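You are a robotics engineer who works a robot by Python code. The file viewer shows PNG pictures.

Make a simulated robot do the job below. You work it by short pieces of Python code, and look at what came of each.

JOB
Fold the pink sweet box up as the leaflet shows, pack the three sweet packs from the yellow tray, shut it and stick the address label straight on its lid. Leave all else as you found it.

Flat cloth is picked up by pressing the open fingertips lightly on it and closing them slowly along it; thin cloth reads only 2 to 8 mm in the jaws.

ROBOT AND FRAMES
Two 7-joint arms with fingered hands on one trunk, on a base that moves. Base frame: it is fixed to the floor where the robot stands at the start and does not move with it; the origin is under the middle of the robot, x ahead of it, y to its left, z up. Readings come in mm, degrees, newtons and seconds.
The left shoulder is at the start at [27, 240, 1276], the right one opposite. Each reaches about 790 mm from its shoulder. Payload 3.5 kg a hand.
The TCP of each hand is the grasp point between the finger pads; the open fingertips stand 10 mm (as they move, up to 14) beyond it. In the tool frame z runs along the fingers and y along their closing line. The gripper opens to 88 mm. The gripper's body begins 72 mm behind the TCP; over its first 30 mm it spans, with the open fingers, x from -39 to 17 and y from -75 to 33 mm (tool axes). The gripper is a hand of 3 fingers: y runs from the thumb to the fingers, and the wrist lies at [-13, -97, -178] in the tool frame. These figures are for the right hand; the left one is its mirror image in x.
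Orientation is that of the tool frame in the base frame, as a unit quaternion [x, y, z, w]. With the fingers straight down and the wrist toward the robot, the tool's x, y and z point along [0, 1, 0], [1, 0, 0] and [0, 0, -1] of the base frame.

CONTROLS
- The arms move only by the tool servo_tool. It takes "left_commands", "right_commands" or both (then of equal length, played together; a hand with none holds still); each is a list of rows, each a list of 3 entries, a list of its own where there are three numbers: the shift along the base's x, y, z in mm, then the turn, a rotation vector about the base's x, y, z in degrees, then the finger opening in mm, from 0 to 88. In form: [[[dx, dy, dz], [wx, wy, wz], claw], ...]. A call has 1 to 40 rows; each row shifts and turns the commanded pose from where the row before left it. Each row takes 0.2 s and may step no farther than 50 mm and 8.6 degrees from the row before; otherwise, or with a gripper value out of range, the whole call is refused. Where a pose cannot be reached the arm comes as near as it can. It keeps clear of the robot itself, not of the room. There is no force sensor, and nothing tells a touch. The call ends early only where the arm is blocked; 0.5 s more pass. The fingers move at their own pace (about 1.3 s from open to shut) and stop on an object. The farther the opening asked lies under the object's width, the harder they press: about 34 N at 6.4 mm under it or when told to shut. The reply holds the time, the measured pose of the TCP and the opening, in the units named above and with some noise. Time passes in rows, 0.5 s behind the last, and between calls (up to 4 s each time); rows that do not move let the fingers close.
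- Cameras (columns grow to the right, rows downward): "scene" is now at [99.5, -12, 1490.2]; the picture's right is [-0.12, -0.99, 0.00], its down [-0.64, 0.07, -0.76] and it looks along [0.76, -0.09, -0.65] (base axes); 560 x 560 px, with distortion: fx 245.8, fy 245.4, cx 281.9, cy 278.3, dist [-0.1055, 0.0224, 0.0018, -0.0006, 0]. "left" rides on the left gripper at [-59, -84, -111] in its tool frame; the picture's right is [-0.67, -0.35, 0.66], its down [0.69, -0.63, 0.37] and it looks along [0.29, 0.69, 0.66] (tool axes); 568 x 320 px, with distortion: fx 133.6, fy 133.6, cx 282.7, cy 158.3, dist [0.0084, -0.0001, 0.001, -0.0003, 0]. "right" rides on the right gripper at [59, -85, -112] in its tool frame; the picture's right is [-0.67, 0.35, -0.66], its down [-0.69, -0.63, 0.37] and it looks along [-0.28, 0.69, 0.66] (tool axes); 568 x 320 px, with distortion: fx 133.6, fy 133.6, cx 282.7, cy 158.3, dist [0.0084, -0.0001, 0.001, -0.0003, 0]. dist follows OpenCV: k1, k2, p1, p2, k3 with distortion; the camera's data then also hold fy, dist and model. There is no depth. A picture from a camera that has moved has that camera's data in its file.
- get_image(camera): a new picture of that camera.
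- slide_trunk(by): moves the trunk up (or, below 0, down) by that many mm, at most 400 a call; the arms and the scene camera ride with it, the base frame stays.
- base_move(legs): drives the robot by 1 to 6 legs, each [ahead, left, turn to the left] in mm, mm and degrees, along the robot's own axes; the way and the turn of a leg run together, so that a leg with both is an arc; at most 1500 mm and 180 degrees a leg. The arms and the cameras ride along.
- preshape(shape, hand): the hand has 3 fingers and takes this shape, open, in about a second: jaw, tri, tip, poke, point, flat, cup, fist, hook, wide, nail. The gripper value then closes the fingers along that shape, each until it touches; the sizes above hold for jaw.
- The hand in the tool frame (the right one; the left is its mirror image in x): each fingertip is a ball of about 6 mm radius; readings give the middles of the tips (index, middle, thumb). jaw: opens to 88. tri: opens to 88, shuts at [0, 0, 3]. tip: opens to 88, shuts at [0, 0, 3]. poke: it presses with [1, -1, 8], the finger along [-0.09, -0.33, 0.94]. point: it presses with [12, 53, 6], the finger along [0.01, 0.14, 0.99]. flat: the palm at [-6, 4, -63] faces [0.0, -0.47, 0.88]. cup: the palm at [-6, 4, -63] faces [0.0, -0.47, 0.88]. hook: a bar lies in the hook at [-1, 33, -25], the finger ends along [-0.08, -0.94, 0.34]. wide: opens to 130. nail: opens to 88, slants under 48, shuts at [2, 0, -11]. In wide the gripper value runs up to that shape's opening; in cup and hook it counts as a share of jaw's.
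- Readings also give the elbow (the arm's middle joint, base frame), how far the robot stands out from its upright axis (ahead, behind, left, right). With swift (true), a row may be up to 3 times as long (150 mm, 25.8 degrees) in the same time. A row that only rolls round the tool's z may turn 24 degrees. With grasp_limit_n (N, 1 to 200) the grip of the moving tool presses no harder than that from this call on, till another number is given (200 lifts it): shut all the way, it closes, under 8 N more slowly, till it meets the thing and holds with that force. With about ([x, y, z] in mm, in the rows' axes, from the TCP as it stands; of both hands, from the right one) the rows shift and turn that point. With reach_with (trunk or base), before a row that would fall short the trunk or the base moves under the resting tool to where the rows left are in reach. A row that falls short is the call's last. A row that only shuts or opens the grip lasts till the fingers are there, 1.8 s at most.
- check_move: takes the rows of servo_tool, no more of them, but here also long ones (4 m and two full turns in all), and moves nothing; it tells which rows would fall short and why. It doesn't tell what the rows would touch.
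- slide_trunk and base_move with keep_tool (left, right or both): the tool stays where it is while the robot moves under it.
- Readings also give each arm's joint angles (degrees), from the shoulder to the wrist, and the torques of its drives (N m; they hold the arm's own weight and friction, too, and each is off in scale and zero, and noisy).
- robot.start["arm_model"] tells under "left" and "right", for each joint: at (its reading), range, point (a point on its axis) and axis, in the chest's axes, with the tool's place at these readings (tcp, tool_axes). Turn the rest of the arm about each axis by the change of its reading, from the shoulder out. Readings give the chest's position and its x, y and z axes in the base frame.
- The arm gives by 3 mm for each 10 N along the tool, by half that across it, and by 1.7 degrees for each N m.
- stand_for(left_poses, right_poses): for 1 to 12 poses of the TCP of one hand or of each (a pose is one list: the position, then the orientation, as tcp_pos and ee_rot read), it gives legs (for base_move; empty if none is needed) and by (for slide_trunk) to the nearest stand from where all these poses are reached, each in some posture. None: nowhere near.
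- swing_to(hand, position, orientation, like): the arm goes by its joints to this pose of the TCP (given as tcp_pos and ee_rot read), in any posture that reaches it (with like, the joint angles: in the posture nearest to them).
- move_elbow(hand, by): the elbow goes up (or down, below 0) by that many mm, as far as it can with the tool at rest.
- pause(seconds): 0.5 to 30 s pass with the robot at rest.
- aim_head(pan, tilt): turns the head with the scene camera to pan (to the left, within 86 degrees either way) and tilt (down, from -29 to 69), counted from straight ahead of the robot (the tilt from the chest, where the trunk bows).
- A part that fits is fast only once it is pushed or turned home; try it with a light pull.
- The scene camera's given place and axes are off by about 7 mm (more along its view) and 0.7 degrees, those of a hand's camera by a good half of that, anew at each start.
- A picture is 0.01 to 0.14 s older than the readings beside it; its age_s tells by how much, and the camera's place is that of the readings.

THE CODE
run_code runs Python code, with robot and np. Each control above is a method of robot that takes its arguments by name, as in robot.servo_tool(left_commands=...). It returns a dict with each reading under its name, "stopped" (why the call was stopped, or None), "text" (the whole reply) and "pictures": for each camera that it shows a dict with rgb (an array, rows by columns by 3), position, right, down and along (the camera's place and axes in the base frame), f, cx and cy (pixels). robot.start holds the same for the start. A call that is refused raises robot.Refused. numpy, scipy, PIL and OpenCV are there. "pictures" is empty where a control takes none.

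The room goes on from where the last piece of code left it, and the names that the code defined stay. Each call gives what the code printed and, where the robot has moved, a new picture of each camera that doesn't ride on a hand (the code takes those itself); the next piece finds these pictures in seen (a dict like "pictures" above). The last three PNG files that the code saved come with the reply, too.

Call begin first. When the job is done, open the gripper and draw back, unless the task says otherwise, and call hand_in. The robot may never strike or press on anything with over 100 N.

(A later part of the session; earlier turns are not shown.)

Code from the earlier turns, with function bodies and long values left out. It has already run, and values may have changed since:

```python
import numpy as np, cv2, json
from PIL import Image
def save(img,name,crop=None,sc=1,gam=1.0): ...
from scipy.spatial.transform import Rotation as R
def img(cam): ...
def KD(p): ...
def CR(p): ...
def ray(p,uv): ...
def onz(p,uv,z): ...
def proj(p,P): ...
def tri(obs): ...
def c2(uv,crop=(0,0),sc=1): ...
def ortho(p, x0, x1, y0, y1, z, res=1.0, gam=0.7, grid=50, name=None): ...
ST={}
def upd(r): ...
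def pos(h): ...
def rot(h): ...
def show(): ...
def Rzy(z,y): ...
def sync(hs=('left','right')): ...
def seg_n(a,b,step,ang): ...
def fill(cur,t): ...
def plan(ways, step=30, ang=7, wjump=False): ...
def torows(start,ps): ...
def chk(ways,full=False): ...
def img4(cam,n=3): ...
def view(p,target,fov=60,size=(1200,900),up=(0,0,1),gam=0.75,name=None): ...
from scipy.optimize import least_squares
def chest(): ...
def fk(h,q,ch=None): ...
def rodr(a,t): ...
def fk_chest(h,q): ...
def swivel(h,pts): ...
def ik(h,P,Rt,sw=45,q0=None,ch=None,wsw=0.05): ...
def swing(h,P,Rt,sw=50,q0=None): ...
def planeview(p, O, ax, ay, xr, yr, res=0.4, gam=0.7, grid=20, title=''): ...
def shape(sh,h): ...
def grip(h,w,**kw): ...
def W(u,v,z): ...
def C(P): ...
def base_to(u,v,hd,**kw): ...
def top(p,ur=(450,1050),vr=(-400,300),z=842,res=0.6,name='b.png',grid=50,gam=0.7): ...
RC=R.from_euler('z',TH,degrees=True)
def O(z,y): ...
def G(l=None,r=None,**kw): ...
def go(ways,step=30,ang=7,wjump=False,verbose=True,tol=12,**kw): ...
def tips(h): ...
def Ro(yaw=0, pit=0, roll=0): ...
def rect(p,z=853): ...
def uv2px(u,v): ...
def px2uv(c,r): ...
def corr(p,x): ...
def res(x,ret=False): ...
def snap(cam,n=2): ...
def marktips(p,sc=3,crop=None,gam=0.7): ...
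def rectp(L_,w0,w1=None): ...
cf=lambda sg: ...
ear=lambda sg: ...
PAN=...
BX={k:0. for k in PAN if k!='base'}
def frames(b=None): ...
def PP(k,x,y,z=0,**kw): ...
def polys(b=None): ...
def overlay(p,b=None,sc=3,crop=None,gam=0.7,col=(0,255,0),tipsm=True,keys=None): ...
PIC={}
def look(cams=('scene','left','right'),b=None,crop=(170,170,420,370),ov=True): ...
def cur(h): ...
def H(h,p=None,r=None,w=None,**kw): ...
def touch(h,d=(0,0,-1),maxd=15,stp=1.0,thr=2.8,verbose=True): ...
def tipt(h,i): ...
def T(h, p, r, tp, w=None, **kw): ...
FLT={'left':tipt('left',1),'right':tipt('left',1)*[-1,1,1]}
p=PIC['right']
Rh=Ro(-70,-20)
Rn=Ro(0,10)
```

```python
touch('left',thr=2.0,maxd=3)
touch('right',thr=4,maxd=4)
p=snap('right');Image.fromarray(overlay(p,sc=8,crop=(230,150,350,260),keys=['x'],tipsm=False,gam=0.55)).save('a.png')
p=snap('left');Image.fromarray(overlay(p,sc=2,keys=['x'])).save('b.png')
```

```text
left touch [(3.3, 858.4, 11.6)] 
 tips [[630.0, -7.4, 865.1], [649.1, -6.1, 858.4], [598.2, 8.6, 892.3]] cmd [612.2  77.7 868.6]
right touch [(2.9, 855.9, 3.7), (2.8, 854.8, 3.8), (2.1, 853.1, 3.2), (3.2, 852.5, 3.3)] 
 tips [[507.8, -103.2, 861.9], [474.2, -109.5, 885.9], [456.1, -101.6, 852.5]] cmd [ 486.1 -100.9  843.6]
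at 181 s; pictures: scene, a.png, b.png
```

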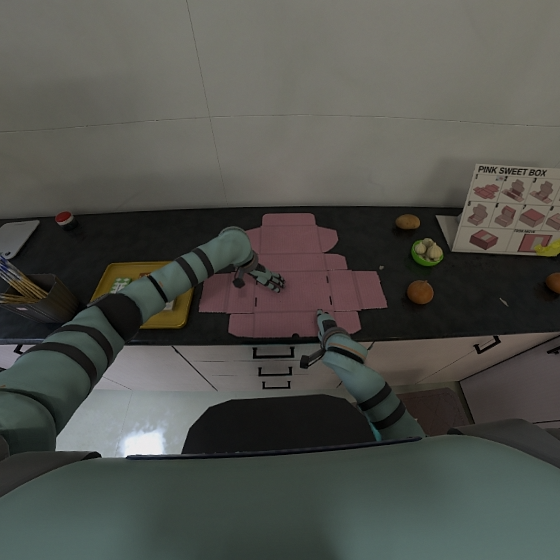

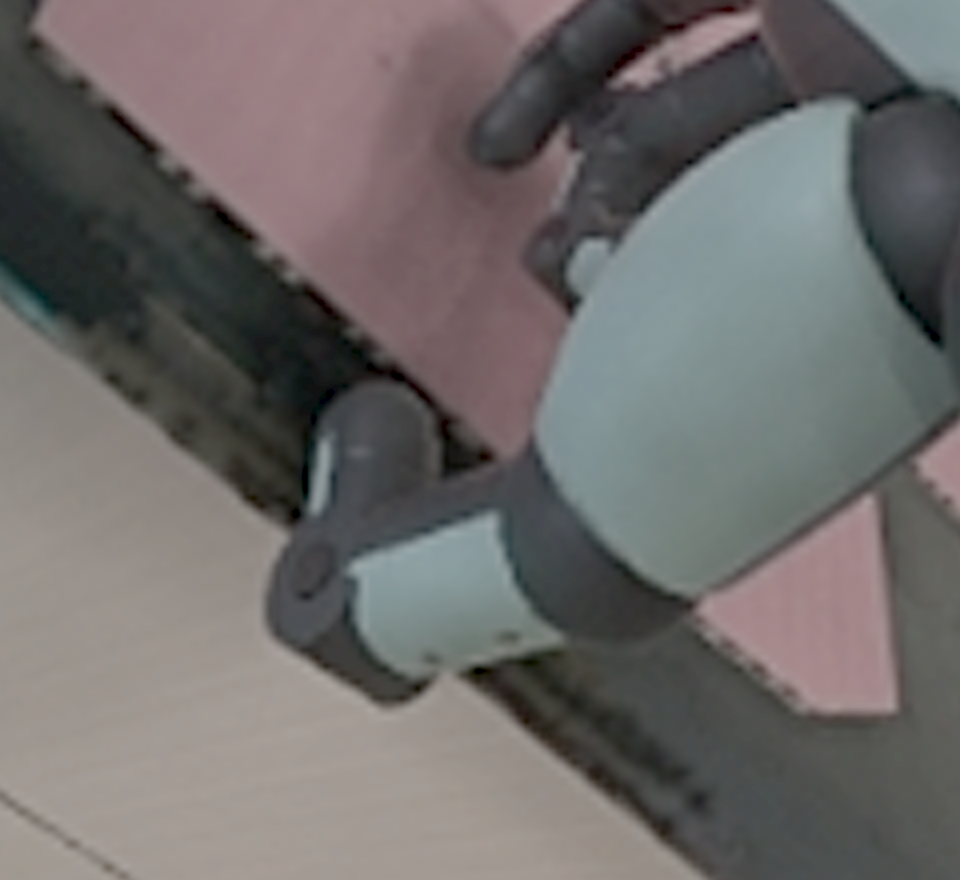

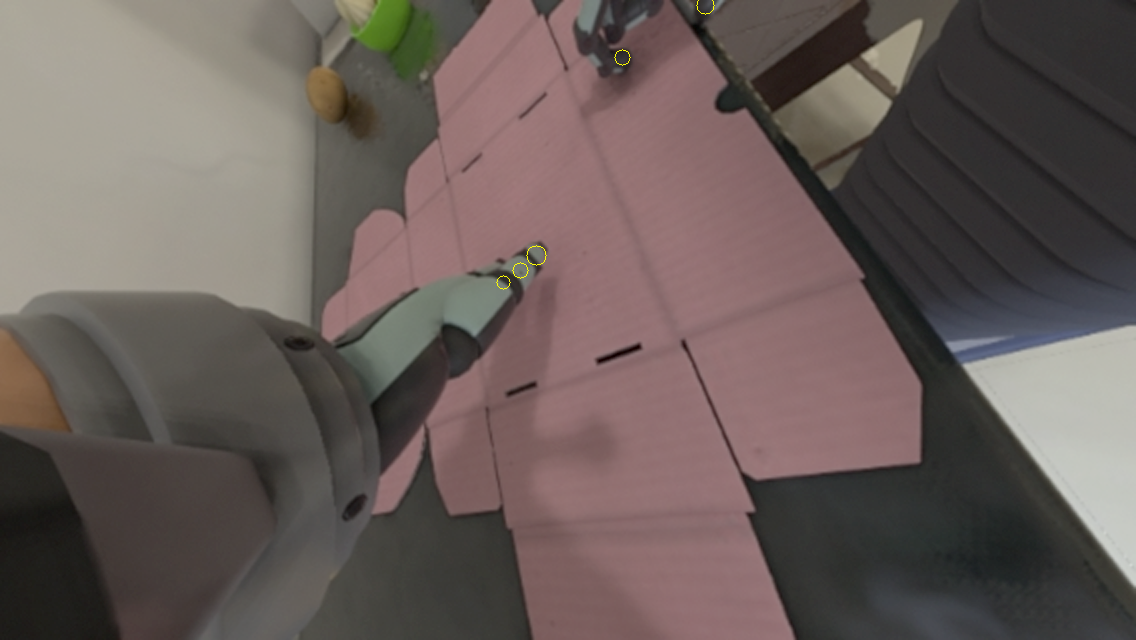

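```python
p0=cur('right')
for du,dz in((3,0),(6,0.5),(8,1),(10,1.5),(12,1.5),(14,1.5),(16,1.5),(19,1.5),(22,1.5)):
    go(H('right',p0+[du,0,dz]),verbose=False);print(du,tips('right')[2],C(pos('right'))-cur('right'),ST['right_fingertips'][2],ST['right_joint torques'])
p=snap('right');Image.fromarray(overlay(p,sc=5,crop=(150,100,380,260),tipsm=False,gam=0.55)).save('a.png')
p=snap('left');Image.fromarray(overlay(p,sc=2)).save('b.png')
```

```text
3 [ 455.9 -102.2  852. ] [-4.  -1.9  3.3] [0.6, -27.9, -10.1] [4.82, -1.12, 1.17, 3.8, -0.28, 0.43, 0.04]
6 [ 456.4 -102.2  852.5] [-6.5 -1.8  3.1] [0.6, -27.9, -10.1] [7.19, -1.09, 2.07, 4.32, -0.68, 0.9, 0.1]
8 [462.4 -99.9 854.8] [-3.6 -0.   3.2] [1.1, -26.5, -11.6] [5.0, -0.86, 1.22, 3.4, -0.32, 0.52, 0.09]
10 [ 462.5 -101.3  855.3] [-5.5 -1.4  3.3] [1.1, -26.5, -11.6] [5.11, -1.27, 1.95, 3.4, -0.58, 0.27, 0.01]
12 [ 465.6 -101.8  857.7] [-4.2 -0.8  5. ] [-0.1, -26.6, -12.3] [4.76, -1.04, 1.34, 3.38, -0.24, 0.26, 0.02]
14 [ 469.1 -101.9  858.3] [-2.4 -1.4  5. ] [0.4, -26.8, -12.9] [4.15, -1.31, 1.21, 2.54, -0.13, 0.24, 0.0]
16 [ 470.6 -102.1  856.5] [-3.5 -1.9  4.6] [0.7, -26.5, -11.4] [4.04, -0.8, 0.91, 2.95, 0.06, 0.42, 0.08]
19 [ 472.7 -101.7  855. ] [-3.8 -2.4  3.5] [1.7, -27.2, -11.1] [5.04, -0.85, 1.37, 2.63, -0.14, 0.47, 0.08]
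22 [ 473.6 -101.7  856.9] [-5.4 -2.6  5.5] [1.9, -27.6, -11.1] [5.18, -1.06, 1.18, 2.78, -0.08, 0.69, 0.12]
at 187 s; pictures: scene, a.png, b.png
```

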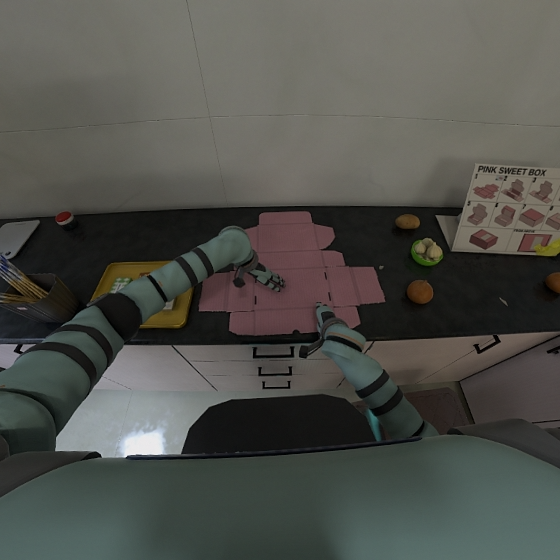

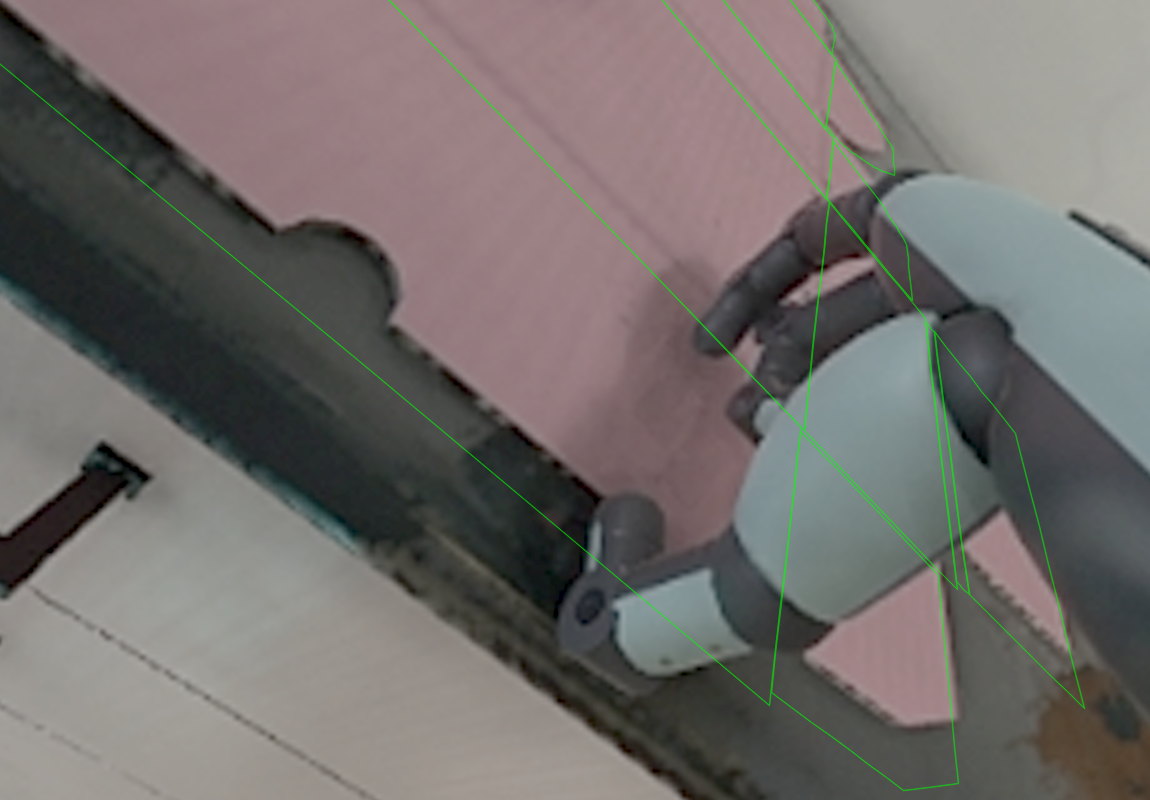

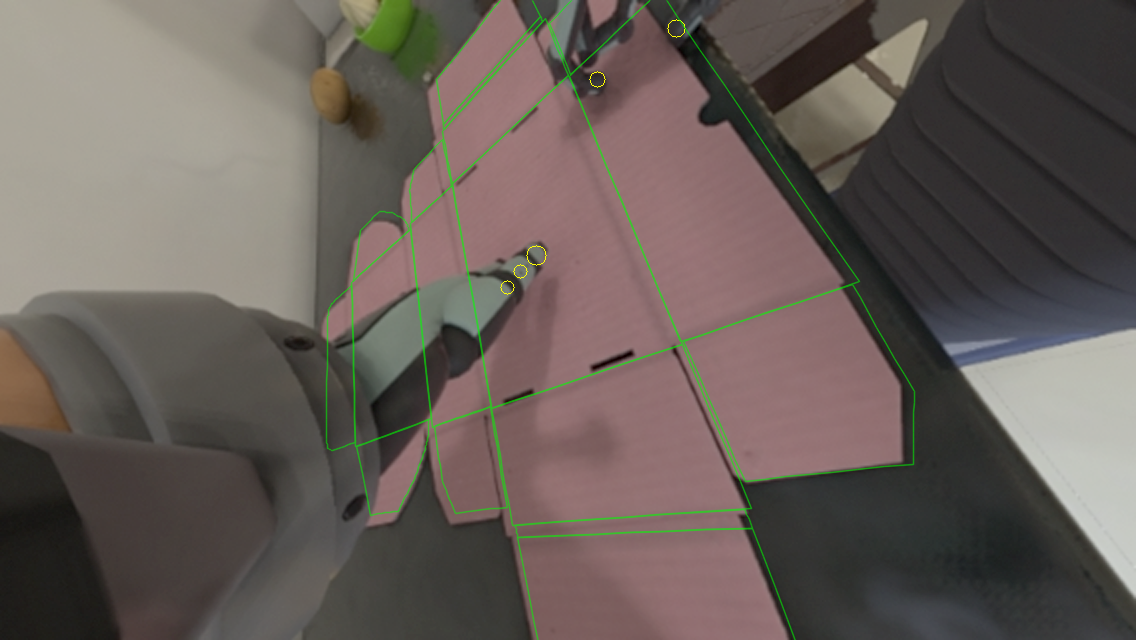

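```python
go(H('right',cur('right')+[-6,0,3]))
go(G(l=(cur('left')+[0,0,60],),r=(cur('right')+[0,0,70],)))
from scipy.ndimage import map_coordinates
from matplotlib.path import Path as MPath
def pinkness(rgb):
    f=rgb.astype(float);return (f[...,0]-f[...,1])/(f.sum(-1)/3+15)
SAMP={}
def mksamp():
    for k,(par,o,d,poly) in PAN.items():
        P=np.array(poly,float);pts=[];dirs=[]
        for i in range(len(P)):
            a,b=P[i],P[(i+1)%len(P)];L_=np.linalg.norm(b-a)
            if L_<9 or (par and a[0]==0 and b[0]==0): continue
            n=max(1,int(L_/7))
            for j in range(n): pts.append(a+(b-a)*(j+.5)/n);dirs.append((b-a)/L_)
        SAMP[k]=(np.c_[np.array(pts),np.zeros(len(pts))],np.c_[np.array(dirs),np.zeros(len(pts))])
mksamp()
def sampw(b):
    F=frames(b);return np.vstack([SAMP[k][0]@F[k][0].T+F[k][1] for k in PAN]),np.vstack([SAMP[k][1]@F[k][0].T for k in PAN])
def visible(P,o,b):
    F=frames(b);vis=np.ones(len(P),bool);D=P-o;Ln=np.linalg.norm(D,axis=1)
    for k in PAN:
        M,t=F[k];n=M[:,2];den=D@n;den[np.abs(den)<1e-9]=1e-9
        s_=((t-o)@n)/den;X=(o+D*s_[:,None]-t)@M
        vis&=~((s_>0)&((1-s_)*Ln>3)&MPath(PAN[k][3]).contains_points(X[:,:2]))
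    return vis
def fit(pics,keys,b=None,rng=(14,9,6,4,3),apply=True,prior=None,gmin=2.0):
    b=dict(b or BX);b0=dict(b);ims=[]
    for p in pics:
        f=cv2.GaussianBlur(p['rgb'].astype(np.float32),(0,0),0.6);ims.append((np.log(f.mean(-1)+10)*40,pinkness(f)))
    for k_ in rng:
        P,Dr=sampw(b);data=[]
        for p,(g,pk) in zip(pics,ims):
            o=C(p['position']);vis=visible(P,o,b);Pw=RC.apply(P);Pc=(Pw-p['position'])@CR(p).T
            vis&=(Pc[:,2]>20)&(np.hypot(Pc[:,0],Pc[:,1])<2.4*Pc[:,2]);idx=np.where(vis)[0]
            if not len(idx): continue
            uv=proj(p,Pw[idx]);t=proj(p,RC.apply(P[idx]+Dr[idx]))-uv;t/=np.linalg.norm(t,axis=1,keepdims=True)+1e-9;n=np.c_[-t[:,1],t[:,0]]
            Hh,Ww=g.shape;ok=(uv[:,0]>3)&(uv[:,0]<Ww-4)&(uv[:,1]>3)&(uv[:,1]<Hh-4)
            ss=np.arange(-k_-2,k_+2.01,0.5);gs=0;ps=0
            for tt in(-1.5,0,1.5):
                X=uv[:,None,:]+ss[None,:,None]*n[:,None,:]+tt*t[:,None,:]
                gs=gs+map_coordinates(g,[X[...,1],X[...,0]],order=1,mode='nearest')/3;ps=ps+map_coordinates(pk,[X[...,1],X[...,0]],order=1,mode='nearest')/3
            gr=np.abs(gs[:,5:-3]-gs[:,3:-5])+40*np.abs(ps[:,5:-3]-ps[:,3:-5]);s2=ss[4:-4]
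            gr=gr*(np.maximum(ps[:,8:],ps[:,:-8])>0.14)
            sc=np.minimum(gr,8+gr*0.3)*np.exp(-0.5*(s2/(k_*0.9))**2);j=sc.argmax(1);r_=np.arange(len(j))
            jj=np.clip(j,1,len(s2)-2);a_,b_,c_=gr[r_,jj-1],gr[r_,jj],gr[r_,jj+1];off=np.clip((a_-c_)/(2*(a_-2*b_+c_)-1e-9),-1,1)*0.5
            ok&=(gr[r_,j]>gmin)
            data.append((p,idx[ok],(uv+n*(s2[j]+off)[:,None])[ok],n[ok]))
        def f(x):
            bb={**b,**dict(zip(keys,x))};Pw=RC.apply(sampw(bb)[0])
            return np.concatenate([((proj(p,Pw[i])-t)*n).sum(1) for p,i,t,n in data if len(i)]+[(x-np.array([b0[k] for k in keys]))*0.02])
        so=least_squares(f,[b[k] for k in keys],loss='cauchy',f_scale=max(0.6,k_/5),max_nfev=15,diff_step=None,x_scale=1.0)
        b.update(zip(keys,map(float,so.x)))
    print('fit',{k:round(b[k],1) for k in keys},'med res %.2f'%np.median(np.abs(so.fun)),'n',len(so.fun))
    if apply: BX.update(b)
    return b
def snaps(cams=('scene','left','right')):
    for c in cams: PIC[c]=snap(c)
    return [PIC[c] for c in cams]
def draw(cams=('scene','left','right'),crop=(170,170,420,370),ov=True,b=None):
    for c,nm in zip(cams,('a.png','b.png','c.png')):
        kw=dict(sc=5,crop=crop) if c=='scene' else dict(sc=2)
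        Image.fromarray(overlay(PIC[c],b,keys=None if ov else ['x'],tipsm=ov,**kw)).save(nm)
fit(snaps(),['u','v','yaw']);draw(('scene',))
```

```text
right at [ 501.5 -101.6  850.3] err [-0.6 -0.7  2.2] rot err 0.2 w 40.2 sw 10 q [-6, 12, -32, 115, 0, -74, 58]
left at [612.3  76.4 927.8] err [ 0.2 -1.2 -0.8] rot err 0.2 w 0.0 sw 62 q [56, 24, -53, 75, 90, -90, 7]
right at [ 500.  -102.1  918.3] err [-2.1 -1.2  0.2] rot err 0.2 w 40.0 sw 11 q [-2, 13, -32, 126, 10, -92, 62]
Traceback (most recent call last):
  File "code36", line 5, in <module>
    from matplotlib.path import Path as MPath
ModuleNotFoundError: No module named 'matplotlib'
at 189 s; pictures: scene
```

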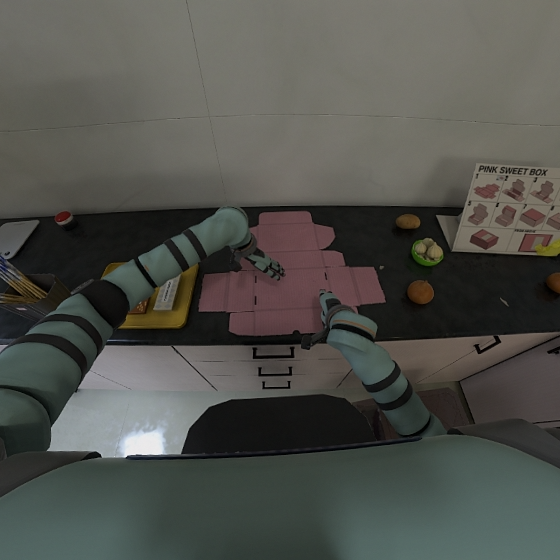

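```python
def inpoly(poly,X):
    P=np.array(poly,float);Q=np.roll(P,-1,0);e=Q-P
    c=e[None,:,0]*(X[:,None,1]-P[None,:,1])-e[None,:,1]*(X[:,None,0]-P[None,:,0])
    return (c>=-1e-6).all(1)|(c<=1e-6).all(1)
def pinkness(rgb):
    f=rgb.astype(float);return (f[...,0]-f[...,1])/(f.sum(-1)/3+15)
SAMP={}
def mksamp():
    for k,(par,o,d,poly) in PAN.items():
        P=np.array(poly,float);pts=[];dirs=[]
        for i in range(len(P)):
            a,b=P[i],P[(i+1)%len(P)];L_=np.linalg.norm(b-a)
            if L_<9 or (par and a[0]==0 and b[0]==0): continue
            n=max(1,int(L_/7))
            for j in range(n): pts.append(a+(b-a)*(j+.5)/n);dirs.append((b-a)/L_)
        SAMP[k]=(np.c_[np.array(pts).reshape(-1,2),np.zeros(len(pts))],np.c_[np.array(dirs).reshape(-1,2),np.zeros(len(pts))])
mksamp()
def sampw(b):
    F=frames(b);return np.vstack([SAMP[k][0]@F[k][0].T+F[k][1] for k in PAN]),np.vstack([SAMP[k][1]@F[k][0].T for k in PAN])
def visible(P,o,b):
    F=frames(b);vis=np.ones(len(P),bool);D=P-o;Ln=np.linalg.norm(D,axis=1)
    for k in PAN:
        M,t=F[k];n=M[:,2];den=D@n;den[np.abs(den)<1e-9]=1e-9
        s_=((t-o)@n)/den;X=(o+D*s_[:,None]-t)@M
        vis&=~((s_>0)&((1-s_)*Ln>3)&inpoly(PAN[k][3],X[:,:2]))
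    return vis
def fit(pics,keys,b=None,rng=(14,9,6,4,3),apply=True,prior=None,gmin=2.0):
    b=dict(b or BX);b0=dict(b);ims=[]
    for p in pics:
        f=cv2.GaussianBlur(p['rgb'].astype(np.float32),(0,0),0.6);ims.append((np.log(f.mean(-1)+10)*40,pinkness(f)))
    for k_ in rng:
        P,Dr=sampw(b);data=[]
        for p,(g,pk) in zip(pics,ims):
            o=C(p['position']);vis=visible(P,o,b);Pw=RC.apply(P);Pc=(Pw-p['position'])@CR(p).T
            vis&=(Pc[:,2]>20)&(np.hypot(Pc[:,0],Pc[:,1])<2.4*Pc[:,2]);idx=np.where(vis)[0]
            if not len(idx): continue
            uv=proj(p,Pw[idx]);t=proj(p,RC.apply(P[idx]+Dr[idx]))-uv;t/=np.linalg.norm(t,axis=1,keepdims=True)+1e-9;n=np.c_[-t[:,1],t[:,0]]
            Hh,Ww=g.shape;ok=(uv[:,0]>3)&(uv[:,0]<Ww-4)&(uv[:,1]>3)&(uv[:,1]<Hh-4)
            ss=np.arange(-k_-2,k_+2.01,0.5);gs=0;ps=0
            for tt in(-1.5,0,1.5):
                X=uv[:,None,:]+ss[None,:,None]*n[:,None,:]+tt*t[:,None,:]
                gs=gs+map_coordinates(g,[X[...,1],X[...,0]],order=1,mode='nearest')/3;ps=ps+map_coordinates(pk,[X[...,1],X[...,0]],order=1,mode='nearest')/3
            gr=np.abs(gs[:,5:-3]-gs[:,3:-5])+40*np.abs(ps[:,5:-3]-ps[:,3:-5]);s2=ss[4:-4]
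            gr=gr*(np.maximum(ps[:,8:],ps[:,:-8])>0.14)
            sc=np.minimum(gr,8+gr*0.3)*np.exp(-0.5*(s2/(k_*0.9))**2);j=sc.argmax(1);r_=np.arange(len(j))
            jj=np.clip(j,1,len(s2)-2);a_,b_,c_=gr[r_,jj-1],gr[r_,jj],gr[r_,jj+1];off=np.clip((a_-c_)/(2*(a_-2*b_+c_)-1e-9),-1,1)*0.5
            ok&=(gr[r_,j]>gmin)
            data.append((p,idx[ok],(uv+n*(s2[j]+off)[:,None])[ok],n[ok]))
        def f(x):
            bb={**b,**dict(zip(keys,x))};Pw=RC.apply(sampw(bb)[0])
            return np.concatenate([((proj(p,Pw[i])-t)*n).sum(1) for p,i,t,n in data if len(i)]+[(x-np.array([b0[k] for k in keys]))*0.02])
        xb=np.array([b[k] for k in keys])
        so=least_squares(lambda d:f(xb+d-100),np.full(len(keys),100.),loss='cauchy',f_scale=max(0.6,k_/5),max_nfev=15)
        b.update(zip(keys,map(float,xb+so.x-100)))
    print('fit',{k:round(b[k],1) for k in keys},'med res %.2f'%np.median(np.abs(so.fun)),'n',len(so.fun))
    if apply: BX.update(b)
    return b
def snaps(cams=('scene','left','right')):
    for c in cams: PIC[c]=snap(c)
    return [PIC[c] for c in cams]
def draw(cams=('scene','left','right'),crop=(170,170,420,370),ov=True,b=None):
    for c,nm in zip(cams,('a.png','b.png','c.png')):
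        kw=dict(sc=5,crop=crop) if c=='scene' else dict(sc=2)
        Image.fromarray(overlay(PIC[c],b,keys=None if ov else ['x'],tipsm=ov,**kw)).save(nm)
fit(snaps(),['u','v','yaw']);draw(('scene',))
```

```text
fit {'u': 630.1, 'v': -32.0, 'yaw': 0.8} med res 0.62 n 1338
at 189 s; pictures: a.png
```

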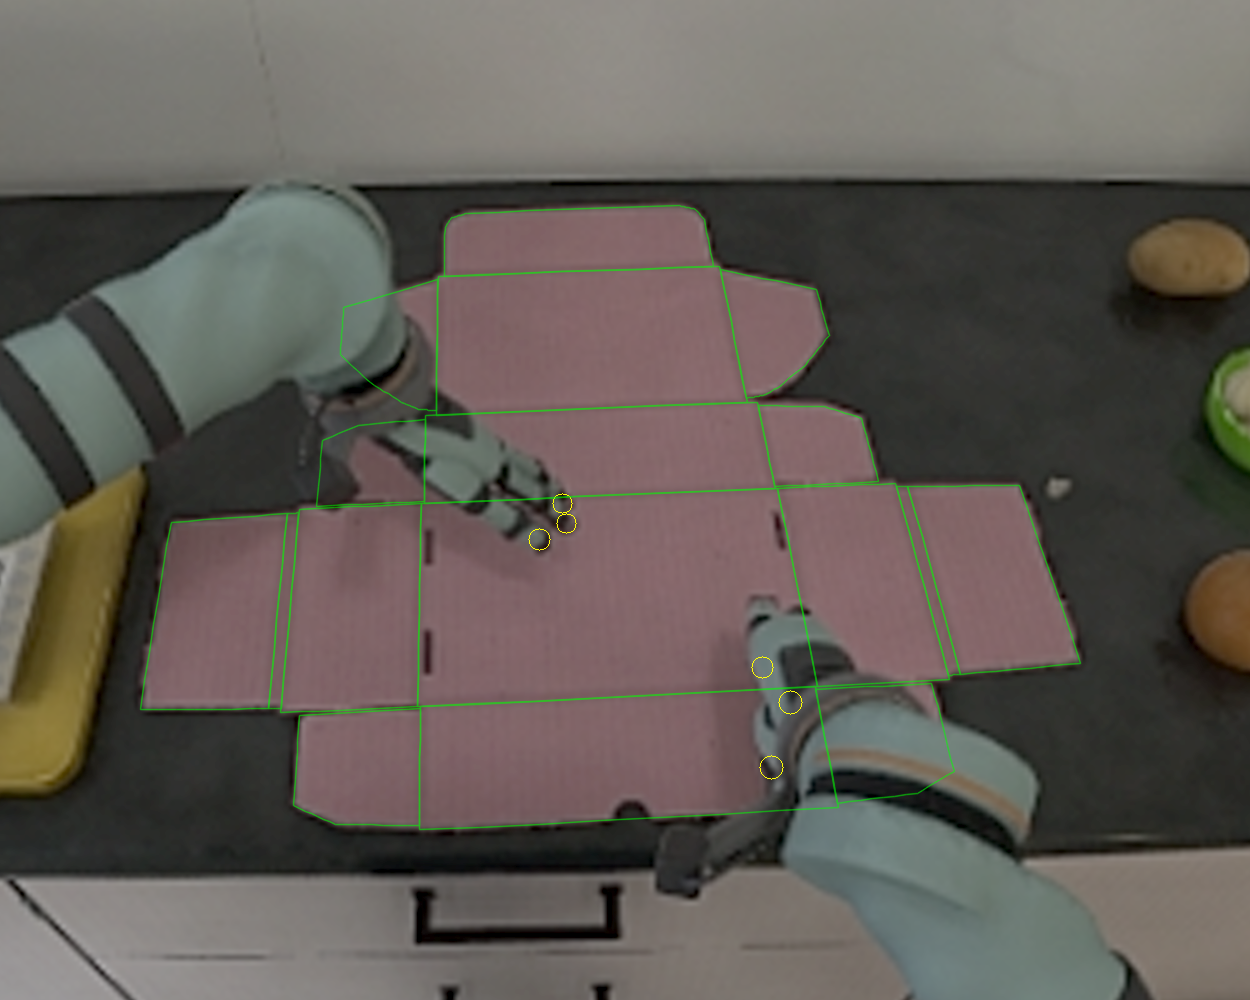

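```python
def elbow(h,sw):
    q=ST[h+'_joint angles'];p,M,pts,_=fk(h,q)
    o=ik(h,p,R.from_matrix(M),sw,q0=q,wsw=0.3);dz=fk(h,o[2])[2][3][2]-pts[3][2]
    if abs(dz)>5: upd(robot.move_elbow(hand=h,by=float(dz)))
    print(h,'swivel now %.0f'%swivel(h,fk(h,ST[h+'_joint angles'])[2]),C(pos(h))-cur(h))
go(G(l=([600,170,960],Ro(0,-6)),r=([600,-240,960],Ro(0,-6))))
shape('nail','left');grip('left',46);grip('right',46);elbow('right',45)
print(ST['left_fingertips'],ST['right_fingertips'])
pl=PP('base',72+14,222);pr=PP('base',72+14,-222);print(pl,pr)
def both(a,b,**kw): return {**a,**b,**kw}
Rn=Ro(0,-6)
go([both(T('left',[pl[0],pl[1],890],Rn,tipt('left',0)),T('right',[pr[0],pr[1],890],Rn,tipt('right',0))),both(T('left',[pl[0],pl[1],862],Rn,tipt('left',0)),T('right',[pr[0],pr[1],861],Rn,tipt('right',0)))])
touch('left',thr=2.5,maxd=10);touch('right',thr=3.5,maxd=10)
snaps();draw(('left','right'))
```

```text
left at [600.  169.2 961.1] err [-0.  -0.8  1.1] rot err 0.4 w 0.0 sw 60 q [41, 39, -46, 107, 61, -101, 89]
right at [ 597.2 -239.8  962.7] err [-2.8  0.2  2.7] rot err 0.1 w 40.0 sw 21 q [18, 19, -1, 110, 53, -114, 51]
right swivel now 45 [-2.7 -0.   2.5]
[[0.3, 28.8, -10.8], [7.6, -2.8, -39.9], [0.4, -29.9, -11.0]] [[-0.1, 28.5, -9.7], [-6.6, -3.2, -40.2], [0.1, -29.5, -11.0]]
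[712.8 191.2 852. ] [ 719.3 -252.8  852. ]
left at [680.1 190.1 855. ] err [-2.9 -0.8  0.7] rot err 0.3 w 46.4 sw 61 q [44, 30, -49, 72, 48, -70, 66]
right at [ 687.6 -254.3  855.2] err [-2.3 -1.6  0.9] rot err 0.2 w 45.5 sw 45 q [31, 30, -23, 73, 47, -73, 42]
left touch [(1.5, 862.7, 12.8), (-0.9, 859.3, 12.9), (0.0, 859.2, 12.8), (-0.8, 857.4, 12.8), (0.6, 857.8, 13.6), (-0.4, 855.8, 13.3), (0.4, 855.6, 13.0), (1.6, 855.8, 11.6), (2.1, 856.2, 10.3), (3.4, 856.4, 7.8)] 
 tips [[711.4, 190.1, 856.4], [682.8, 197.8, 887.7], [653.2, 190.5, 861.4]] cmd [683.  190.9 844.3]
right touch [(1.5, 861.5, 13.3), (2.2, 861.2, 12.5), (1.0, 859.0, 13.2), (1.6, 858.6, 12.6), (2.0, 858.0, 13.4), (2.8, 857.8, 12.6), (2.2, 856.2, 12.8), (2.9, 856.7, 11.4), (3.5, 856.3, 10.4), (4.0, 855.8, 11.3)] 
 tips [[718.1, -254.1, 855.8], [689.3, -260.5, 888.6], [660.2, -253.9, 862.2]] cmd [ 690.  -252.7  844.3]
at 207 s; pictures: scene, a.png, b.png
```

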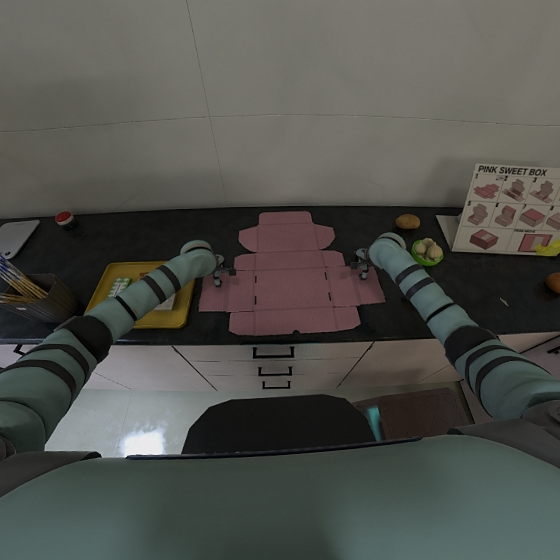

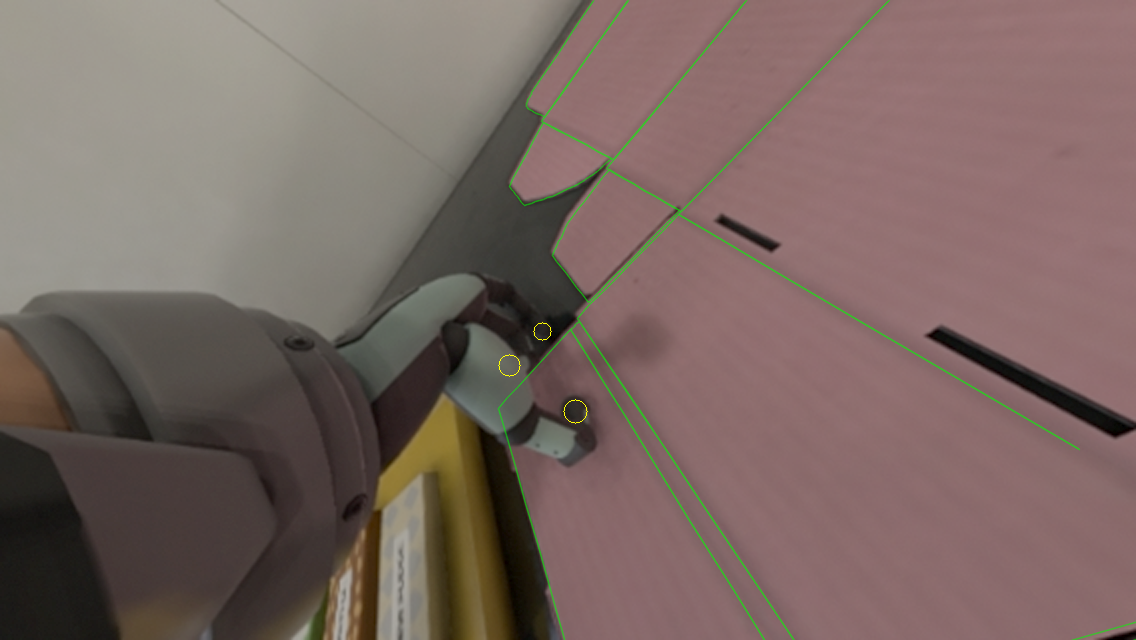

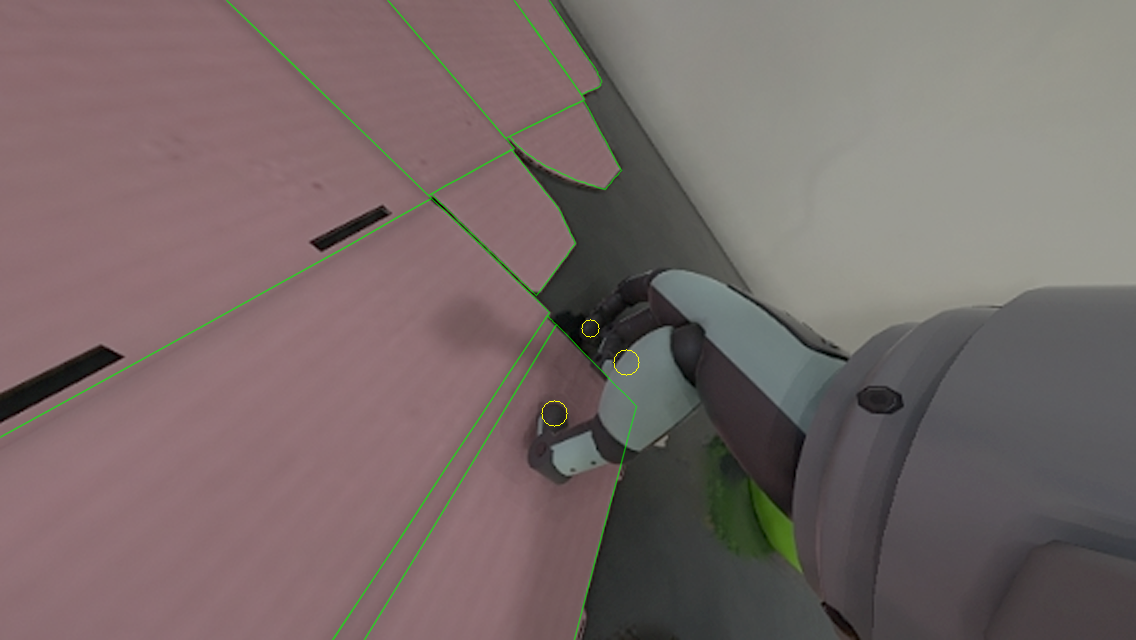

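```python
ZT=850;BX['z']=851.5
go(G(l=(cur('left')+[-22,0,1],),r=(cur('right')+[-24,0,0.3],)),step=3)
print(tips('left'),tips('right'))
BX['u']-=12;fit(snaps(),['u','v','yaw']);draw(('left','right'))
```

```text
left at [659.4 190.5 848.2] err [-1.6 -0.4  2.9] rot err 0.7 w 44.0 sw 61 q [40, 31, -49, 78, 46, -72, 68]
right at [ 665.1 -252.4  847.8] err [-0.9  0.3  3.2] rot err 0.6 w 45.6 sw 45 q [27, 31, -22, 78, 46, -73, 44]
[[687.1 190.5 856.9]
 [660.3 198.2 888.2]
 [630.6 190.9 861.9]] [[ 694.8 -252.6  855.5]
 [ 665.7 -259.   888.1]
 [ 636.8 -252.3  861.5]]
fit {'u': 617.8, 'v': -33.1, 'yaw': 1.0} med res 0.70 n 857
at 209 s; pictures: scene, a.png, b.png
```

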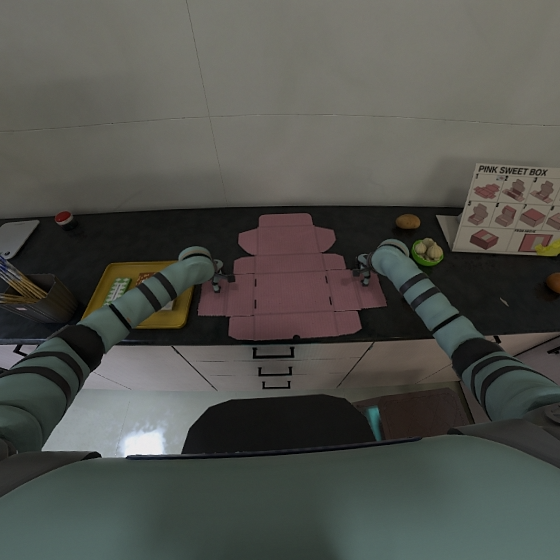

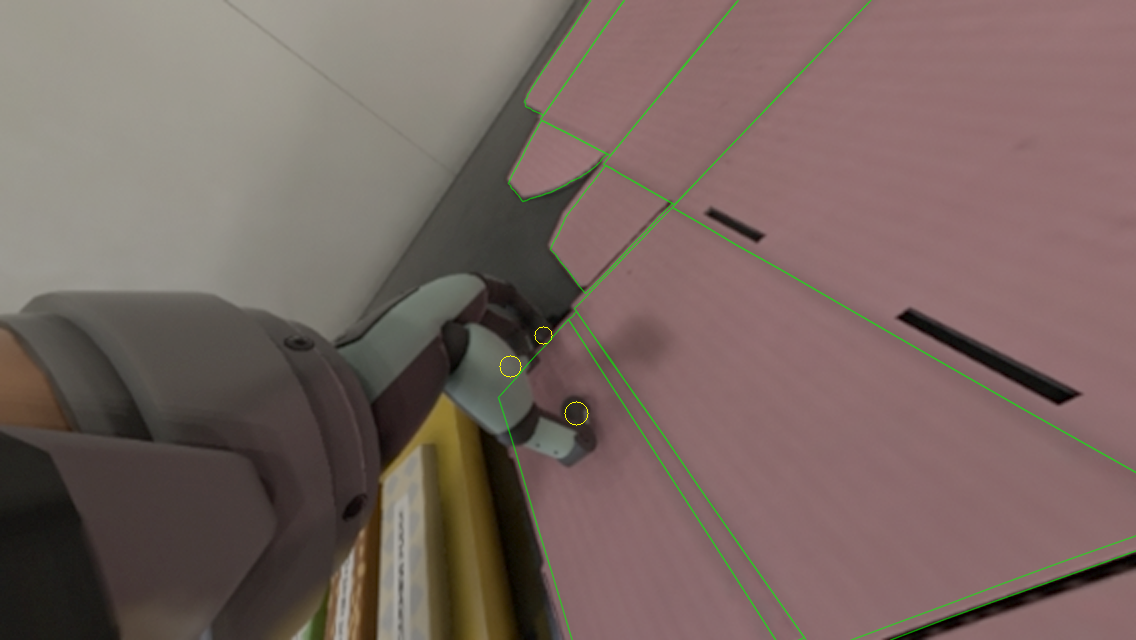

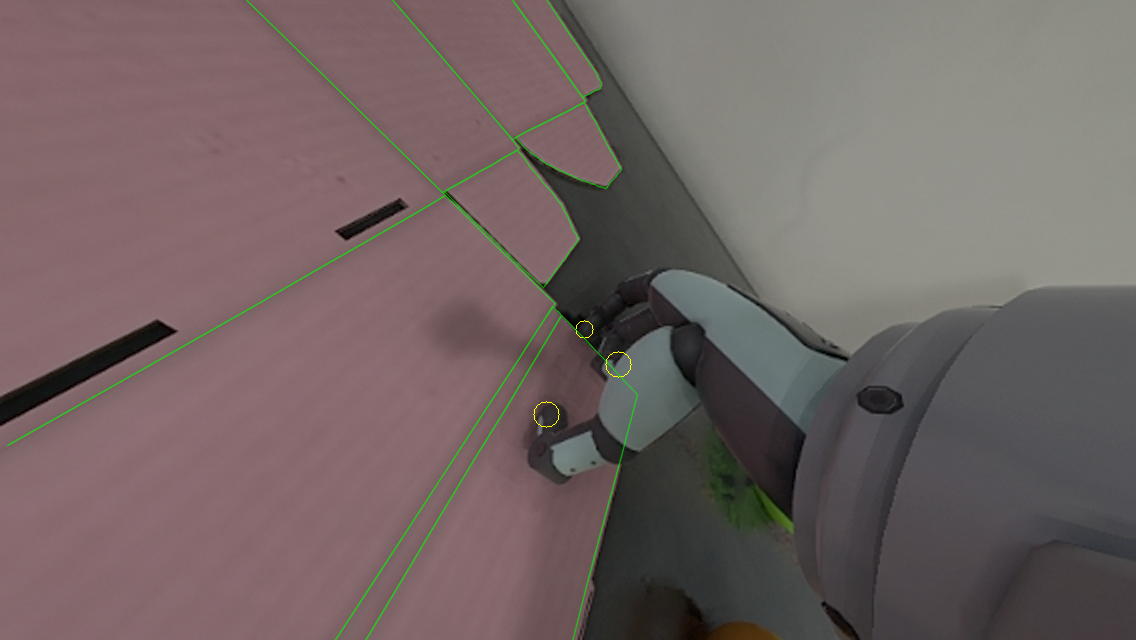

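```python
go(G(l=(cur('left')+[-49,0,0],),r=(cur('right')+[-56,0,0],)),step=4)
BX['u']-=53;BX['yaw']=0;fit(snaps(),['u','v','yaw']);print(tips('left')[0],tips('right')[0])
go(G(l=(cur('left')+[-2,0,12],),r=(cur('right')+[-2,0,12],)),step=2)
fit(snaps(),['u','v','yaw']);draw()
```

```text
left at [610.9 190.  848.4] err [-1.1 -0.9  3.1] rot err 0.8 w 46.1 sw 61 q [34, 35, -50, 91, 44, -77, 76]
right at [ 609.6 -253.9  848.5] err [-0.4 -1.2  3.9] rot err 0.6 w 46.2 sw 46 q [17, 34, -21, 93, 45, -78, 50]
fit {'u': 567.0, 'v': -32.1, 'yaw': -0.1} med res 0.69 n 836
[640.7 190.1 855.1] [ 639.3 -254.1  856.2]
left at [607.4 189.2 857.4] err [-2.6 -1.7  0.1] rot err 0.2 w 45.5 sw 61 q [34, 36, -49, 93, 46, -80, 77]
right at [ 605.2 -254.7  857.9] err [-2.8 -2.1  1.3] rot err 0.2 w 44.9 sw 46 q [16, 34, -21, 95, 46, -80, 51]
fit {'u': 561.7, 'v': -32.3, 'yaw': -0.0} med res 0.67 n 850
at 214 s; pictures: scene, a.png, b.png, c.png
```

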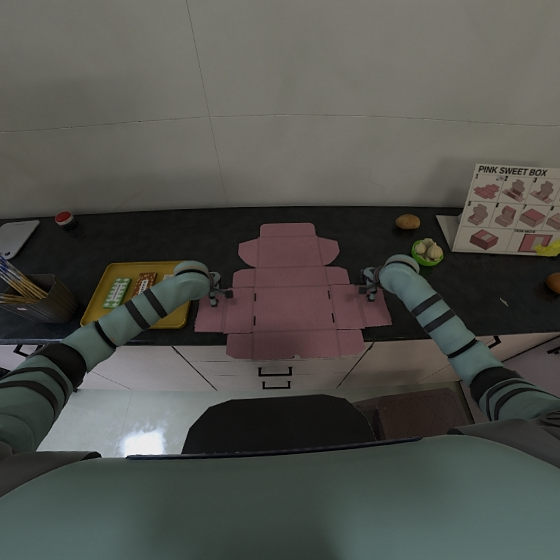

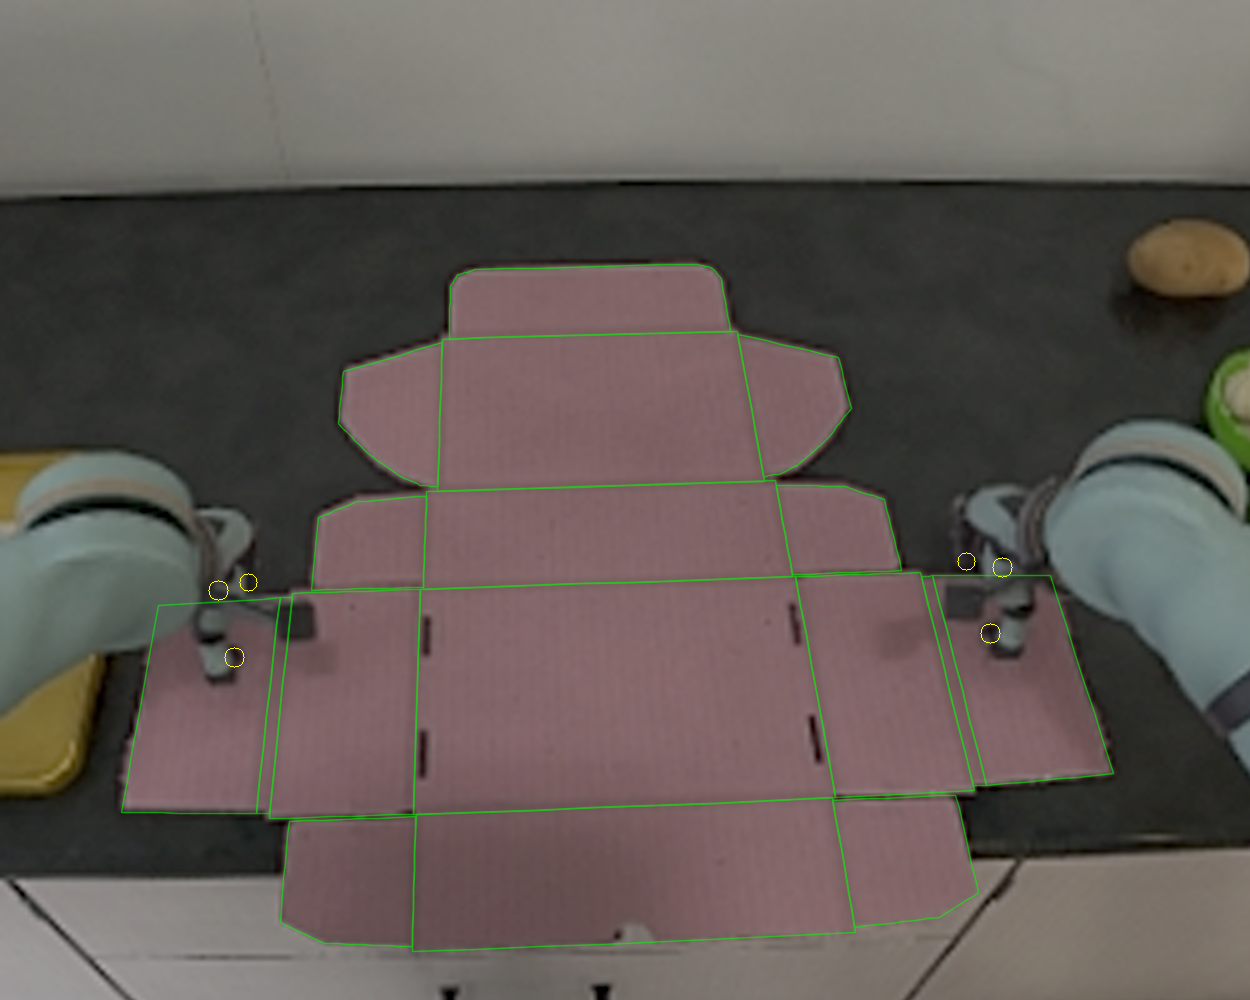

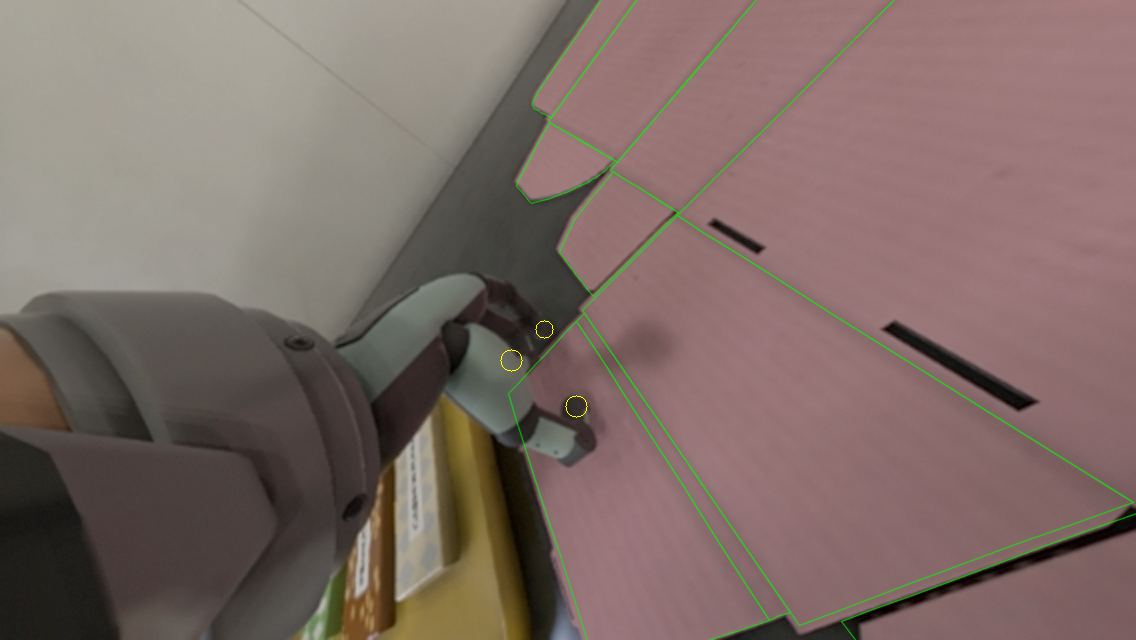

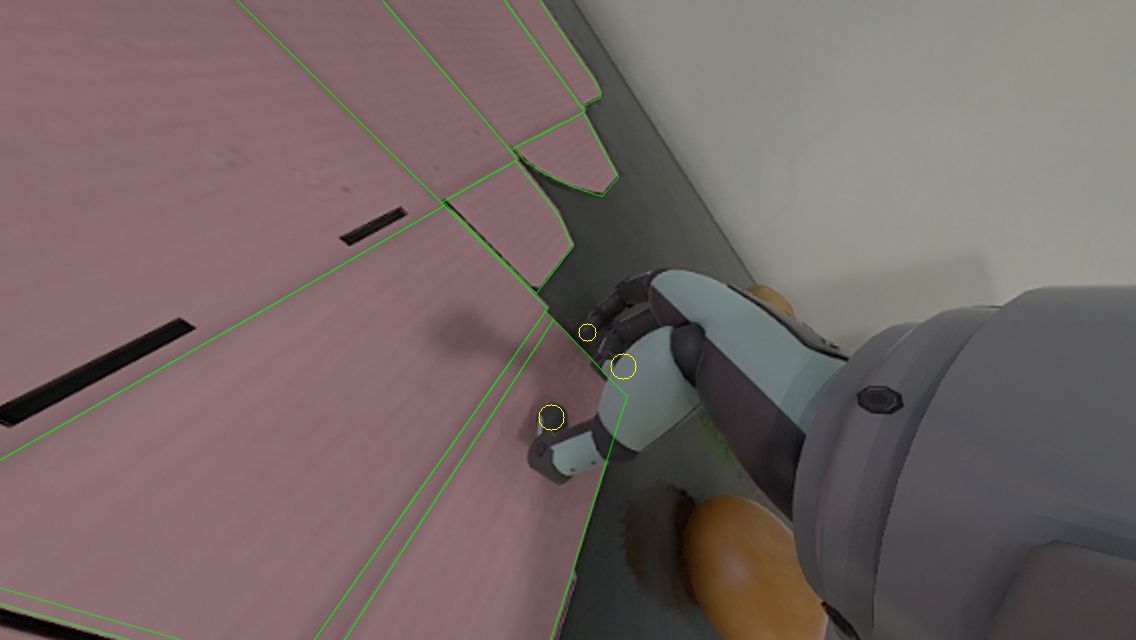

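```python
go(G(l=([600,170,950],),r=([580,-250,950],)))
shape('jaw','left');grip('left',60);shape('flat','right');print(ST['right_fingertips'])
FLT['right']=tipt('right',1)
ph=PP('base',18,5)
go([H('left',[ph[0],ph[1],920],Ro(-80)),H('left',[ph[0],ph[1],866])]);touch('left',thr=3.2,maxd=10)
Rf=Ro(45,8)
def arc(k,r,y,angs,off=-7.5,**kw): return [PP(k,r,y,off,**{**kw,k:a}) for a in angs]
P0=PP('F',64,30,-16)
pre=[T('right',[390,P0[1],930],Rf,FLT['right']),T('right',[390,P0[1],P0[2]],Rf,FLT['right']),T('right',P0,Rf,FLT['right'])]
chk(pre+[T('right',p,Rf,FLT['right']) for p in arc('F',62,30,[0,30,60,90,120])])
```

```text
left at [598.3 168.5 951.5] err [-1.7 -1.5  1.5] rot err 0.4 w 45.4 sw 59 q [39, 38, -45, 106, 59, -100, 87]
right at [ 577.7 -252.4  951.3] err [-2.3 -2.4  1.3] rot err 0.2 w 45.0 sw 45 q [16, 39, -15, 113, 60, -102, 63]
[[8.1, 78.1, -16.7], [-8.7, 83.2, -10.4], [43.7, 42.0, -39.4]]
left at [578.6 -28.7 865.2] err [-1.1 -1.4 -0.8] rot err 0.4 w 61.6 sw 57 q [49, 16, -58, 70, 85, -61, -18]
left touch [(0.1, 862.0, 13.2), (0.5, 861.4, 12.6), (1.5, 861.4, 12.5), (2.3, 861.2, 12.6), (1.4, 859.8, 11.6), (2.1, 859.5, 11.2), (3.5, 859.9, 10.1)] 
 tips [[580.1, -64.5, 859.9], [593.6, -60.9, 860.1], [571.9, 7.2, 860.3]] cmd [579.7 -27.3 859. ]
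every row is in reach
right fingertips at the last pose, as now bent (base frame): [[480.0, -125.0, 921.0], [498.0, -135.0, 917.0], [436.0, -127.0, 933.0]]
at 226 s; pictures: scene
```

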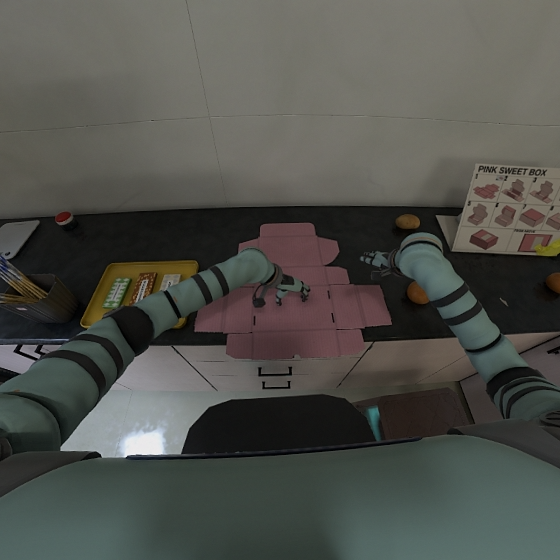

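```python
go(pre[:1]);go(pre[1:],step=15)
go([T('right',p,Rf,FLT['right']) for p in arc('F',62,30,np.arange(0,61,6))],step=10)
print(tips('right'),tips('left'))
BX['F']=60;fit(snaps(),['u','v','yaw','F']);draw()
```

```text
right at [ 323.9 -113.7  910.6] err [-2.8 -0.4  2.5] rot err 0.3 w 0.0 sw 2 q [-39, 10, -16, 144, 50, -78, -17]
right at [ 355.3 -114.6  814.8] err [-4.  -1.3  1.2] rot err 0.5 w 0.0 sw 9 q [-31, 13, -17, 122, 48, -60, -27]
right at [ 382.4 -115.2  879.7] err [-3.4 -1.9  0.1] rot err 0.3 w 0.0 sw 13 q [-25, 15, -16, 133, 50, -75, -10]
[[431.1 -53.1 912.5]
 [449.9 -60.  909.7]
 [386.9 -61.7 925.2]] [[580.2 -65.2 860.2]
 [593.1 -63.8 861.4]
 [572.1   6.6 862.1]]
fit {'u': 574.4, 'v': -33.7, 'yaw': 0.1, 'F': 54.2} med res 0.98 n 1124
at 234 s; pictures: scene, a.png, b.png, c.png
```

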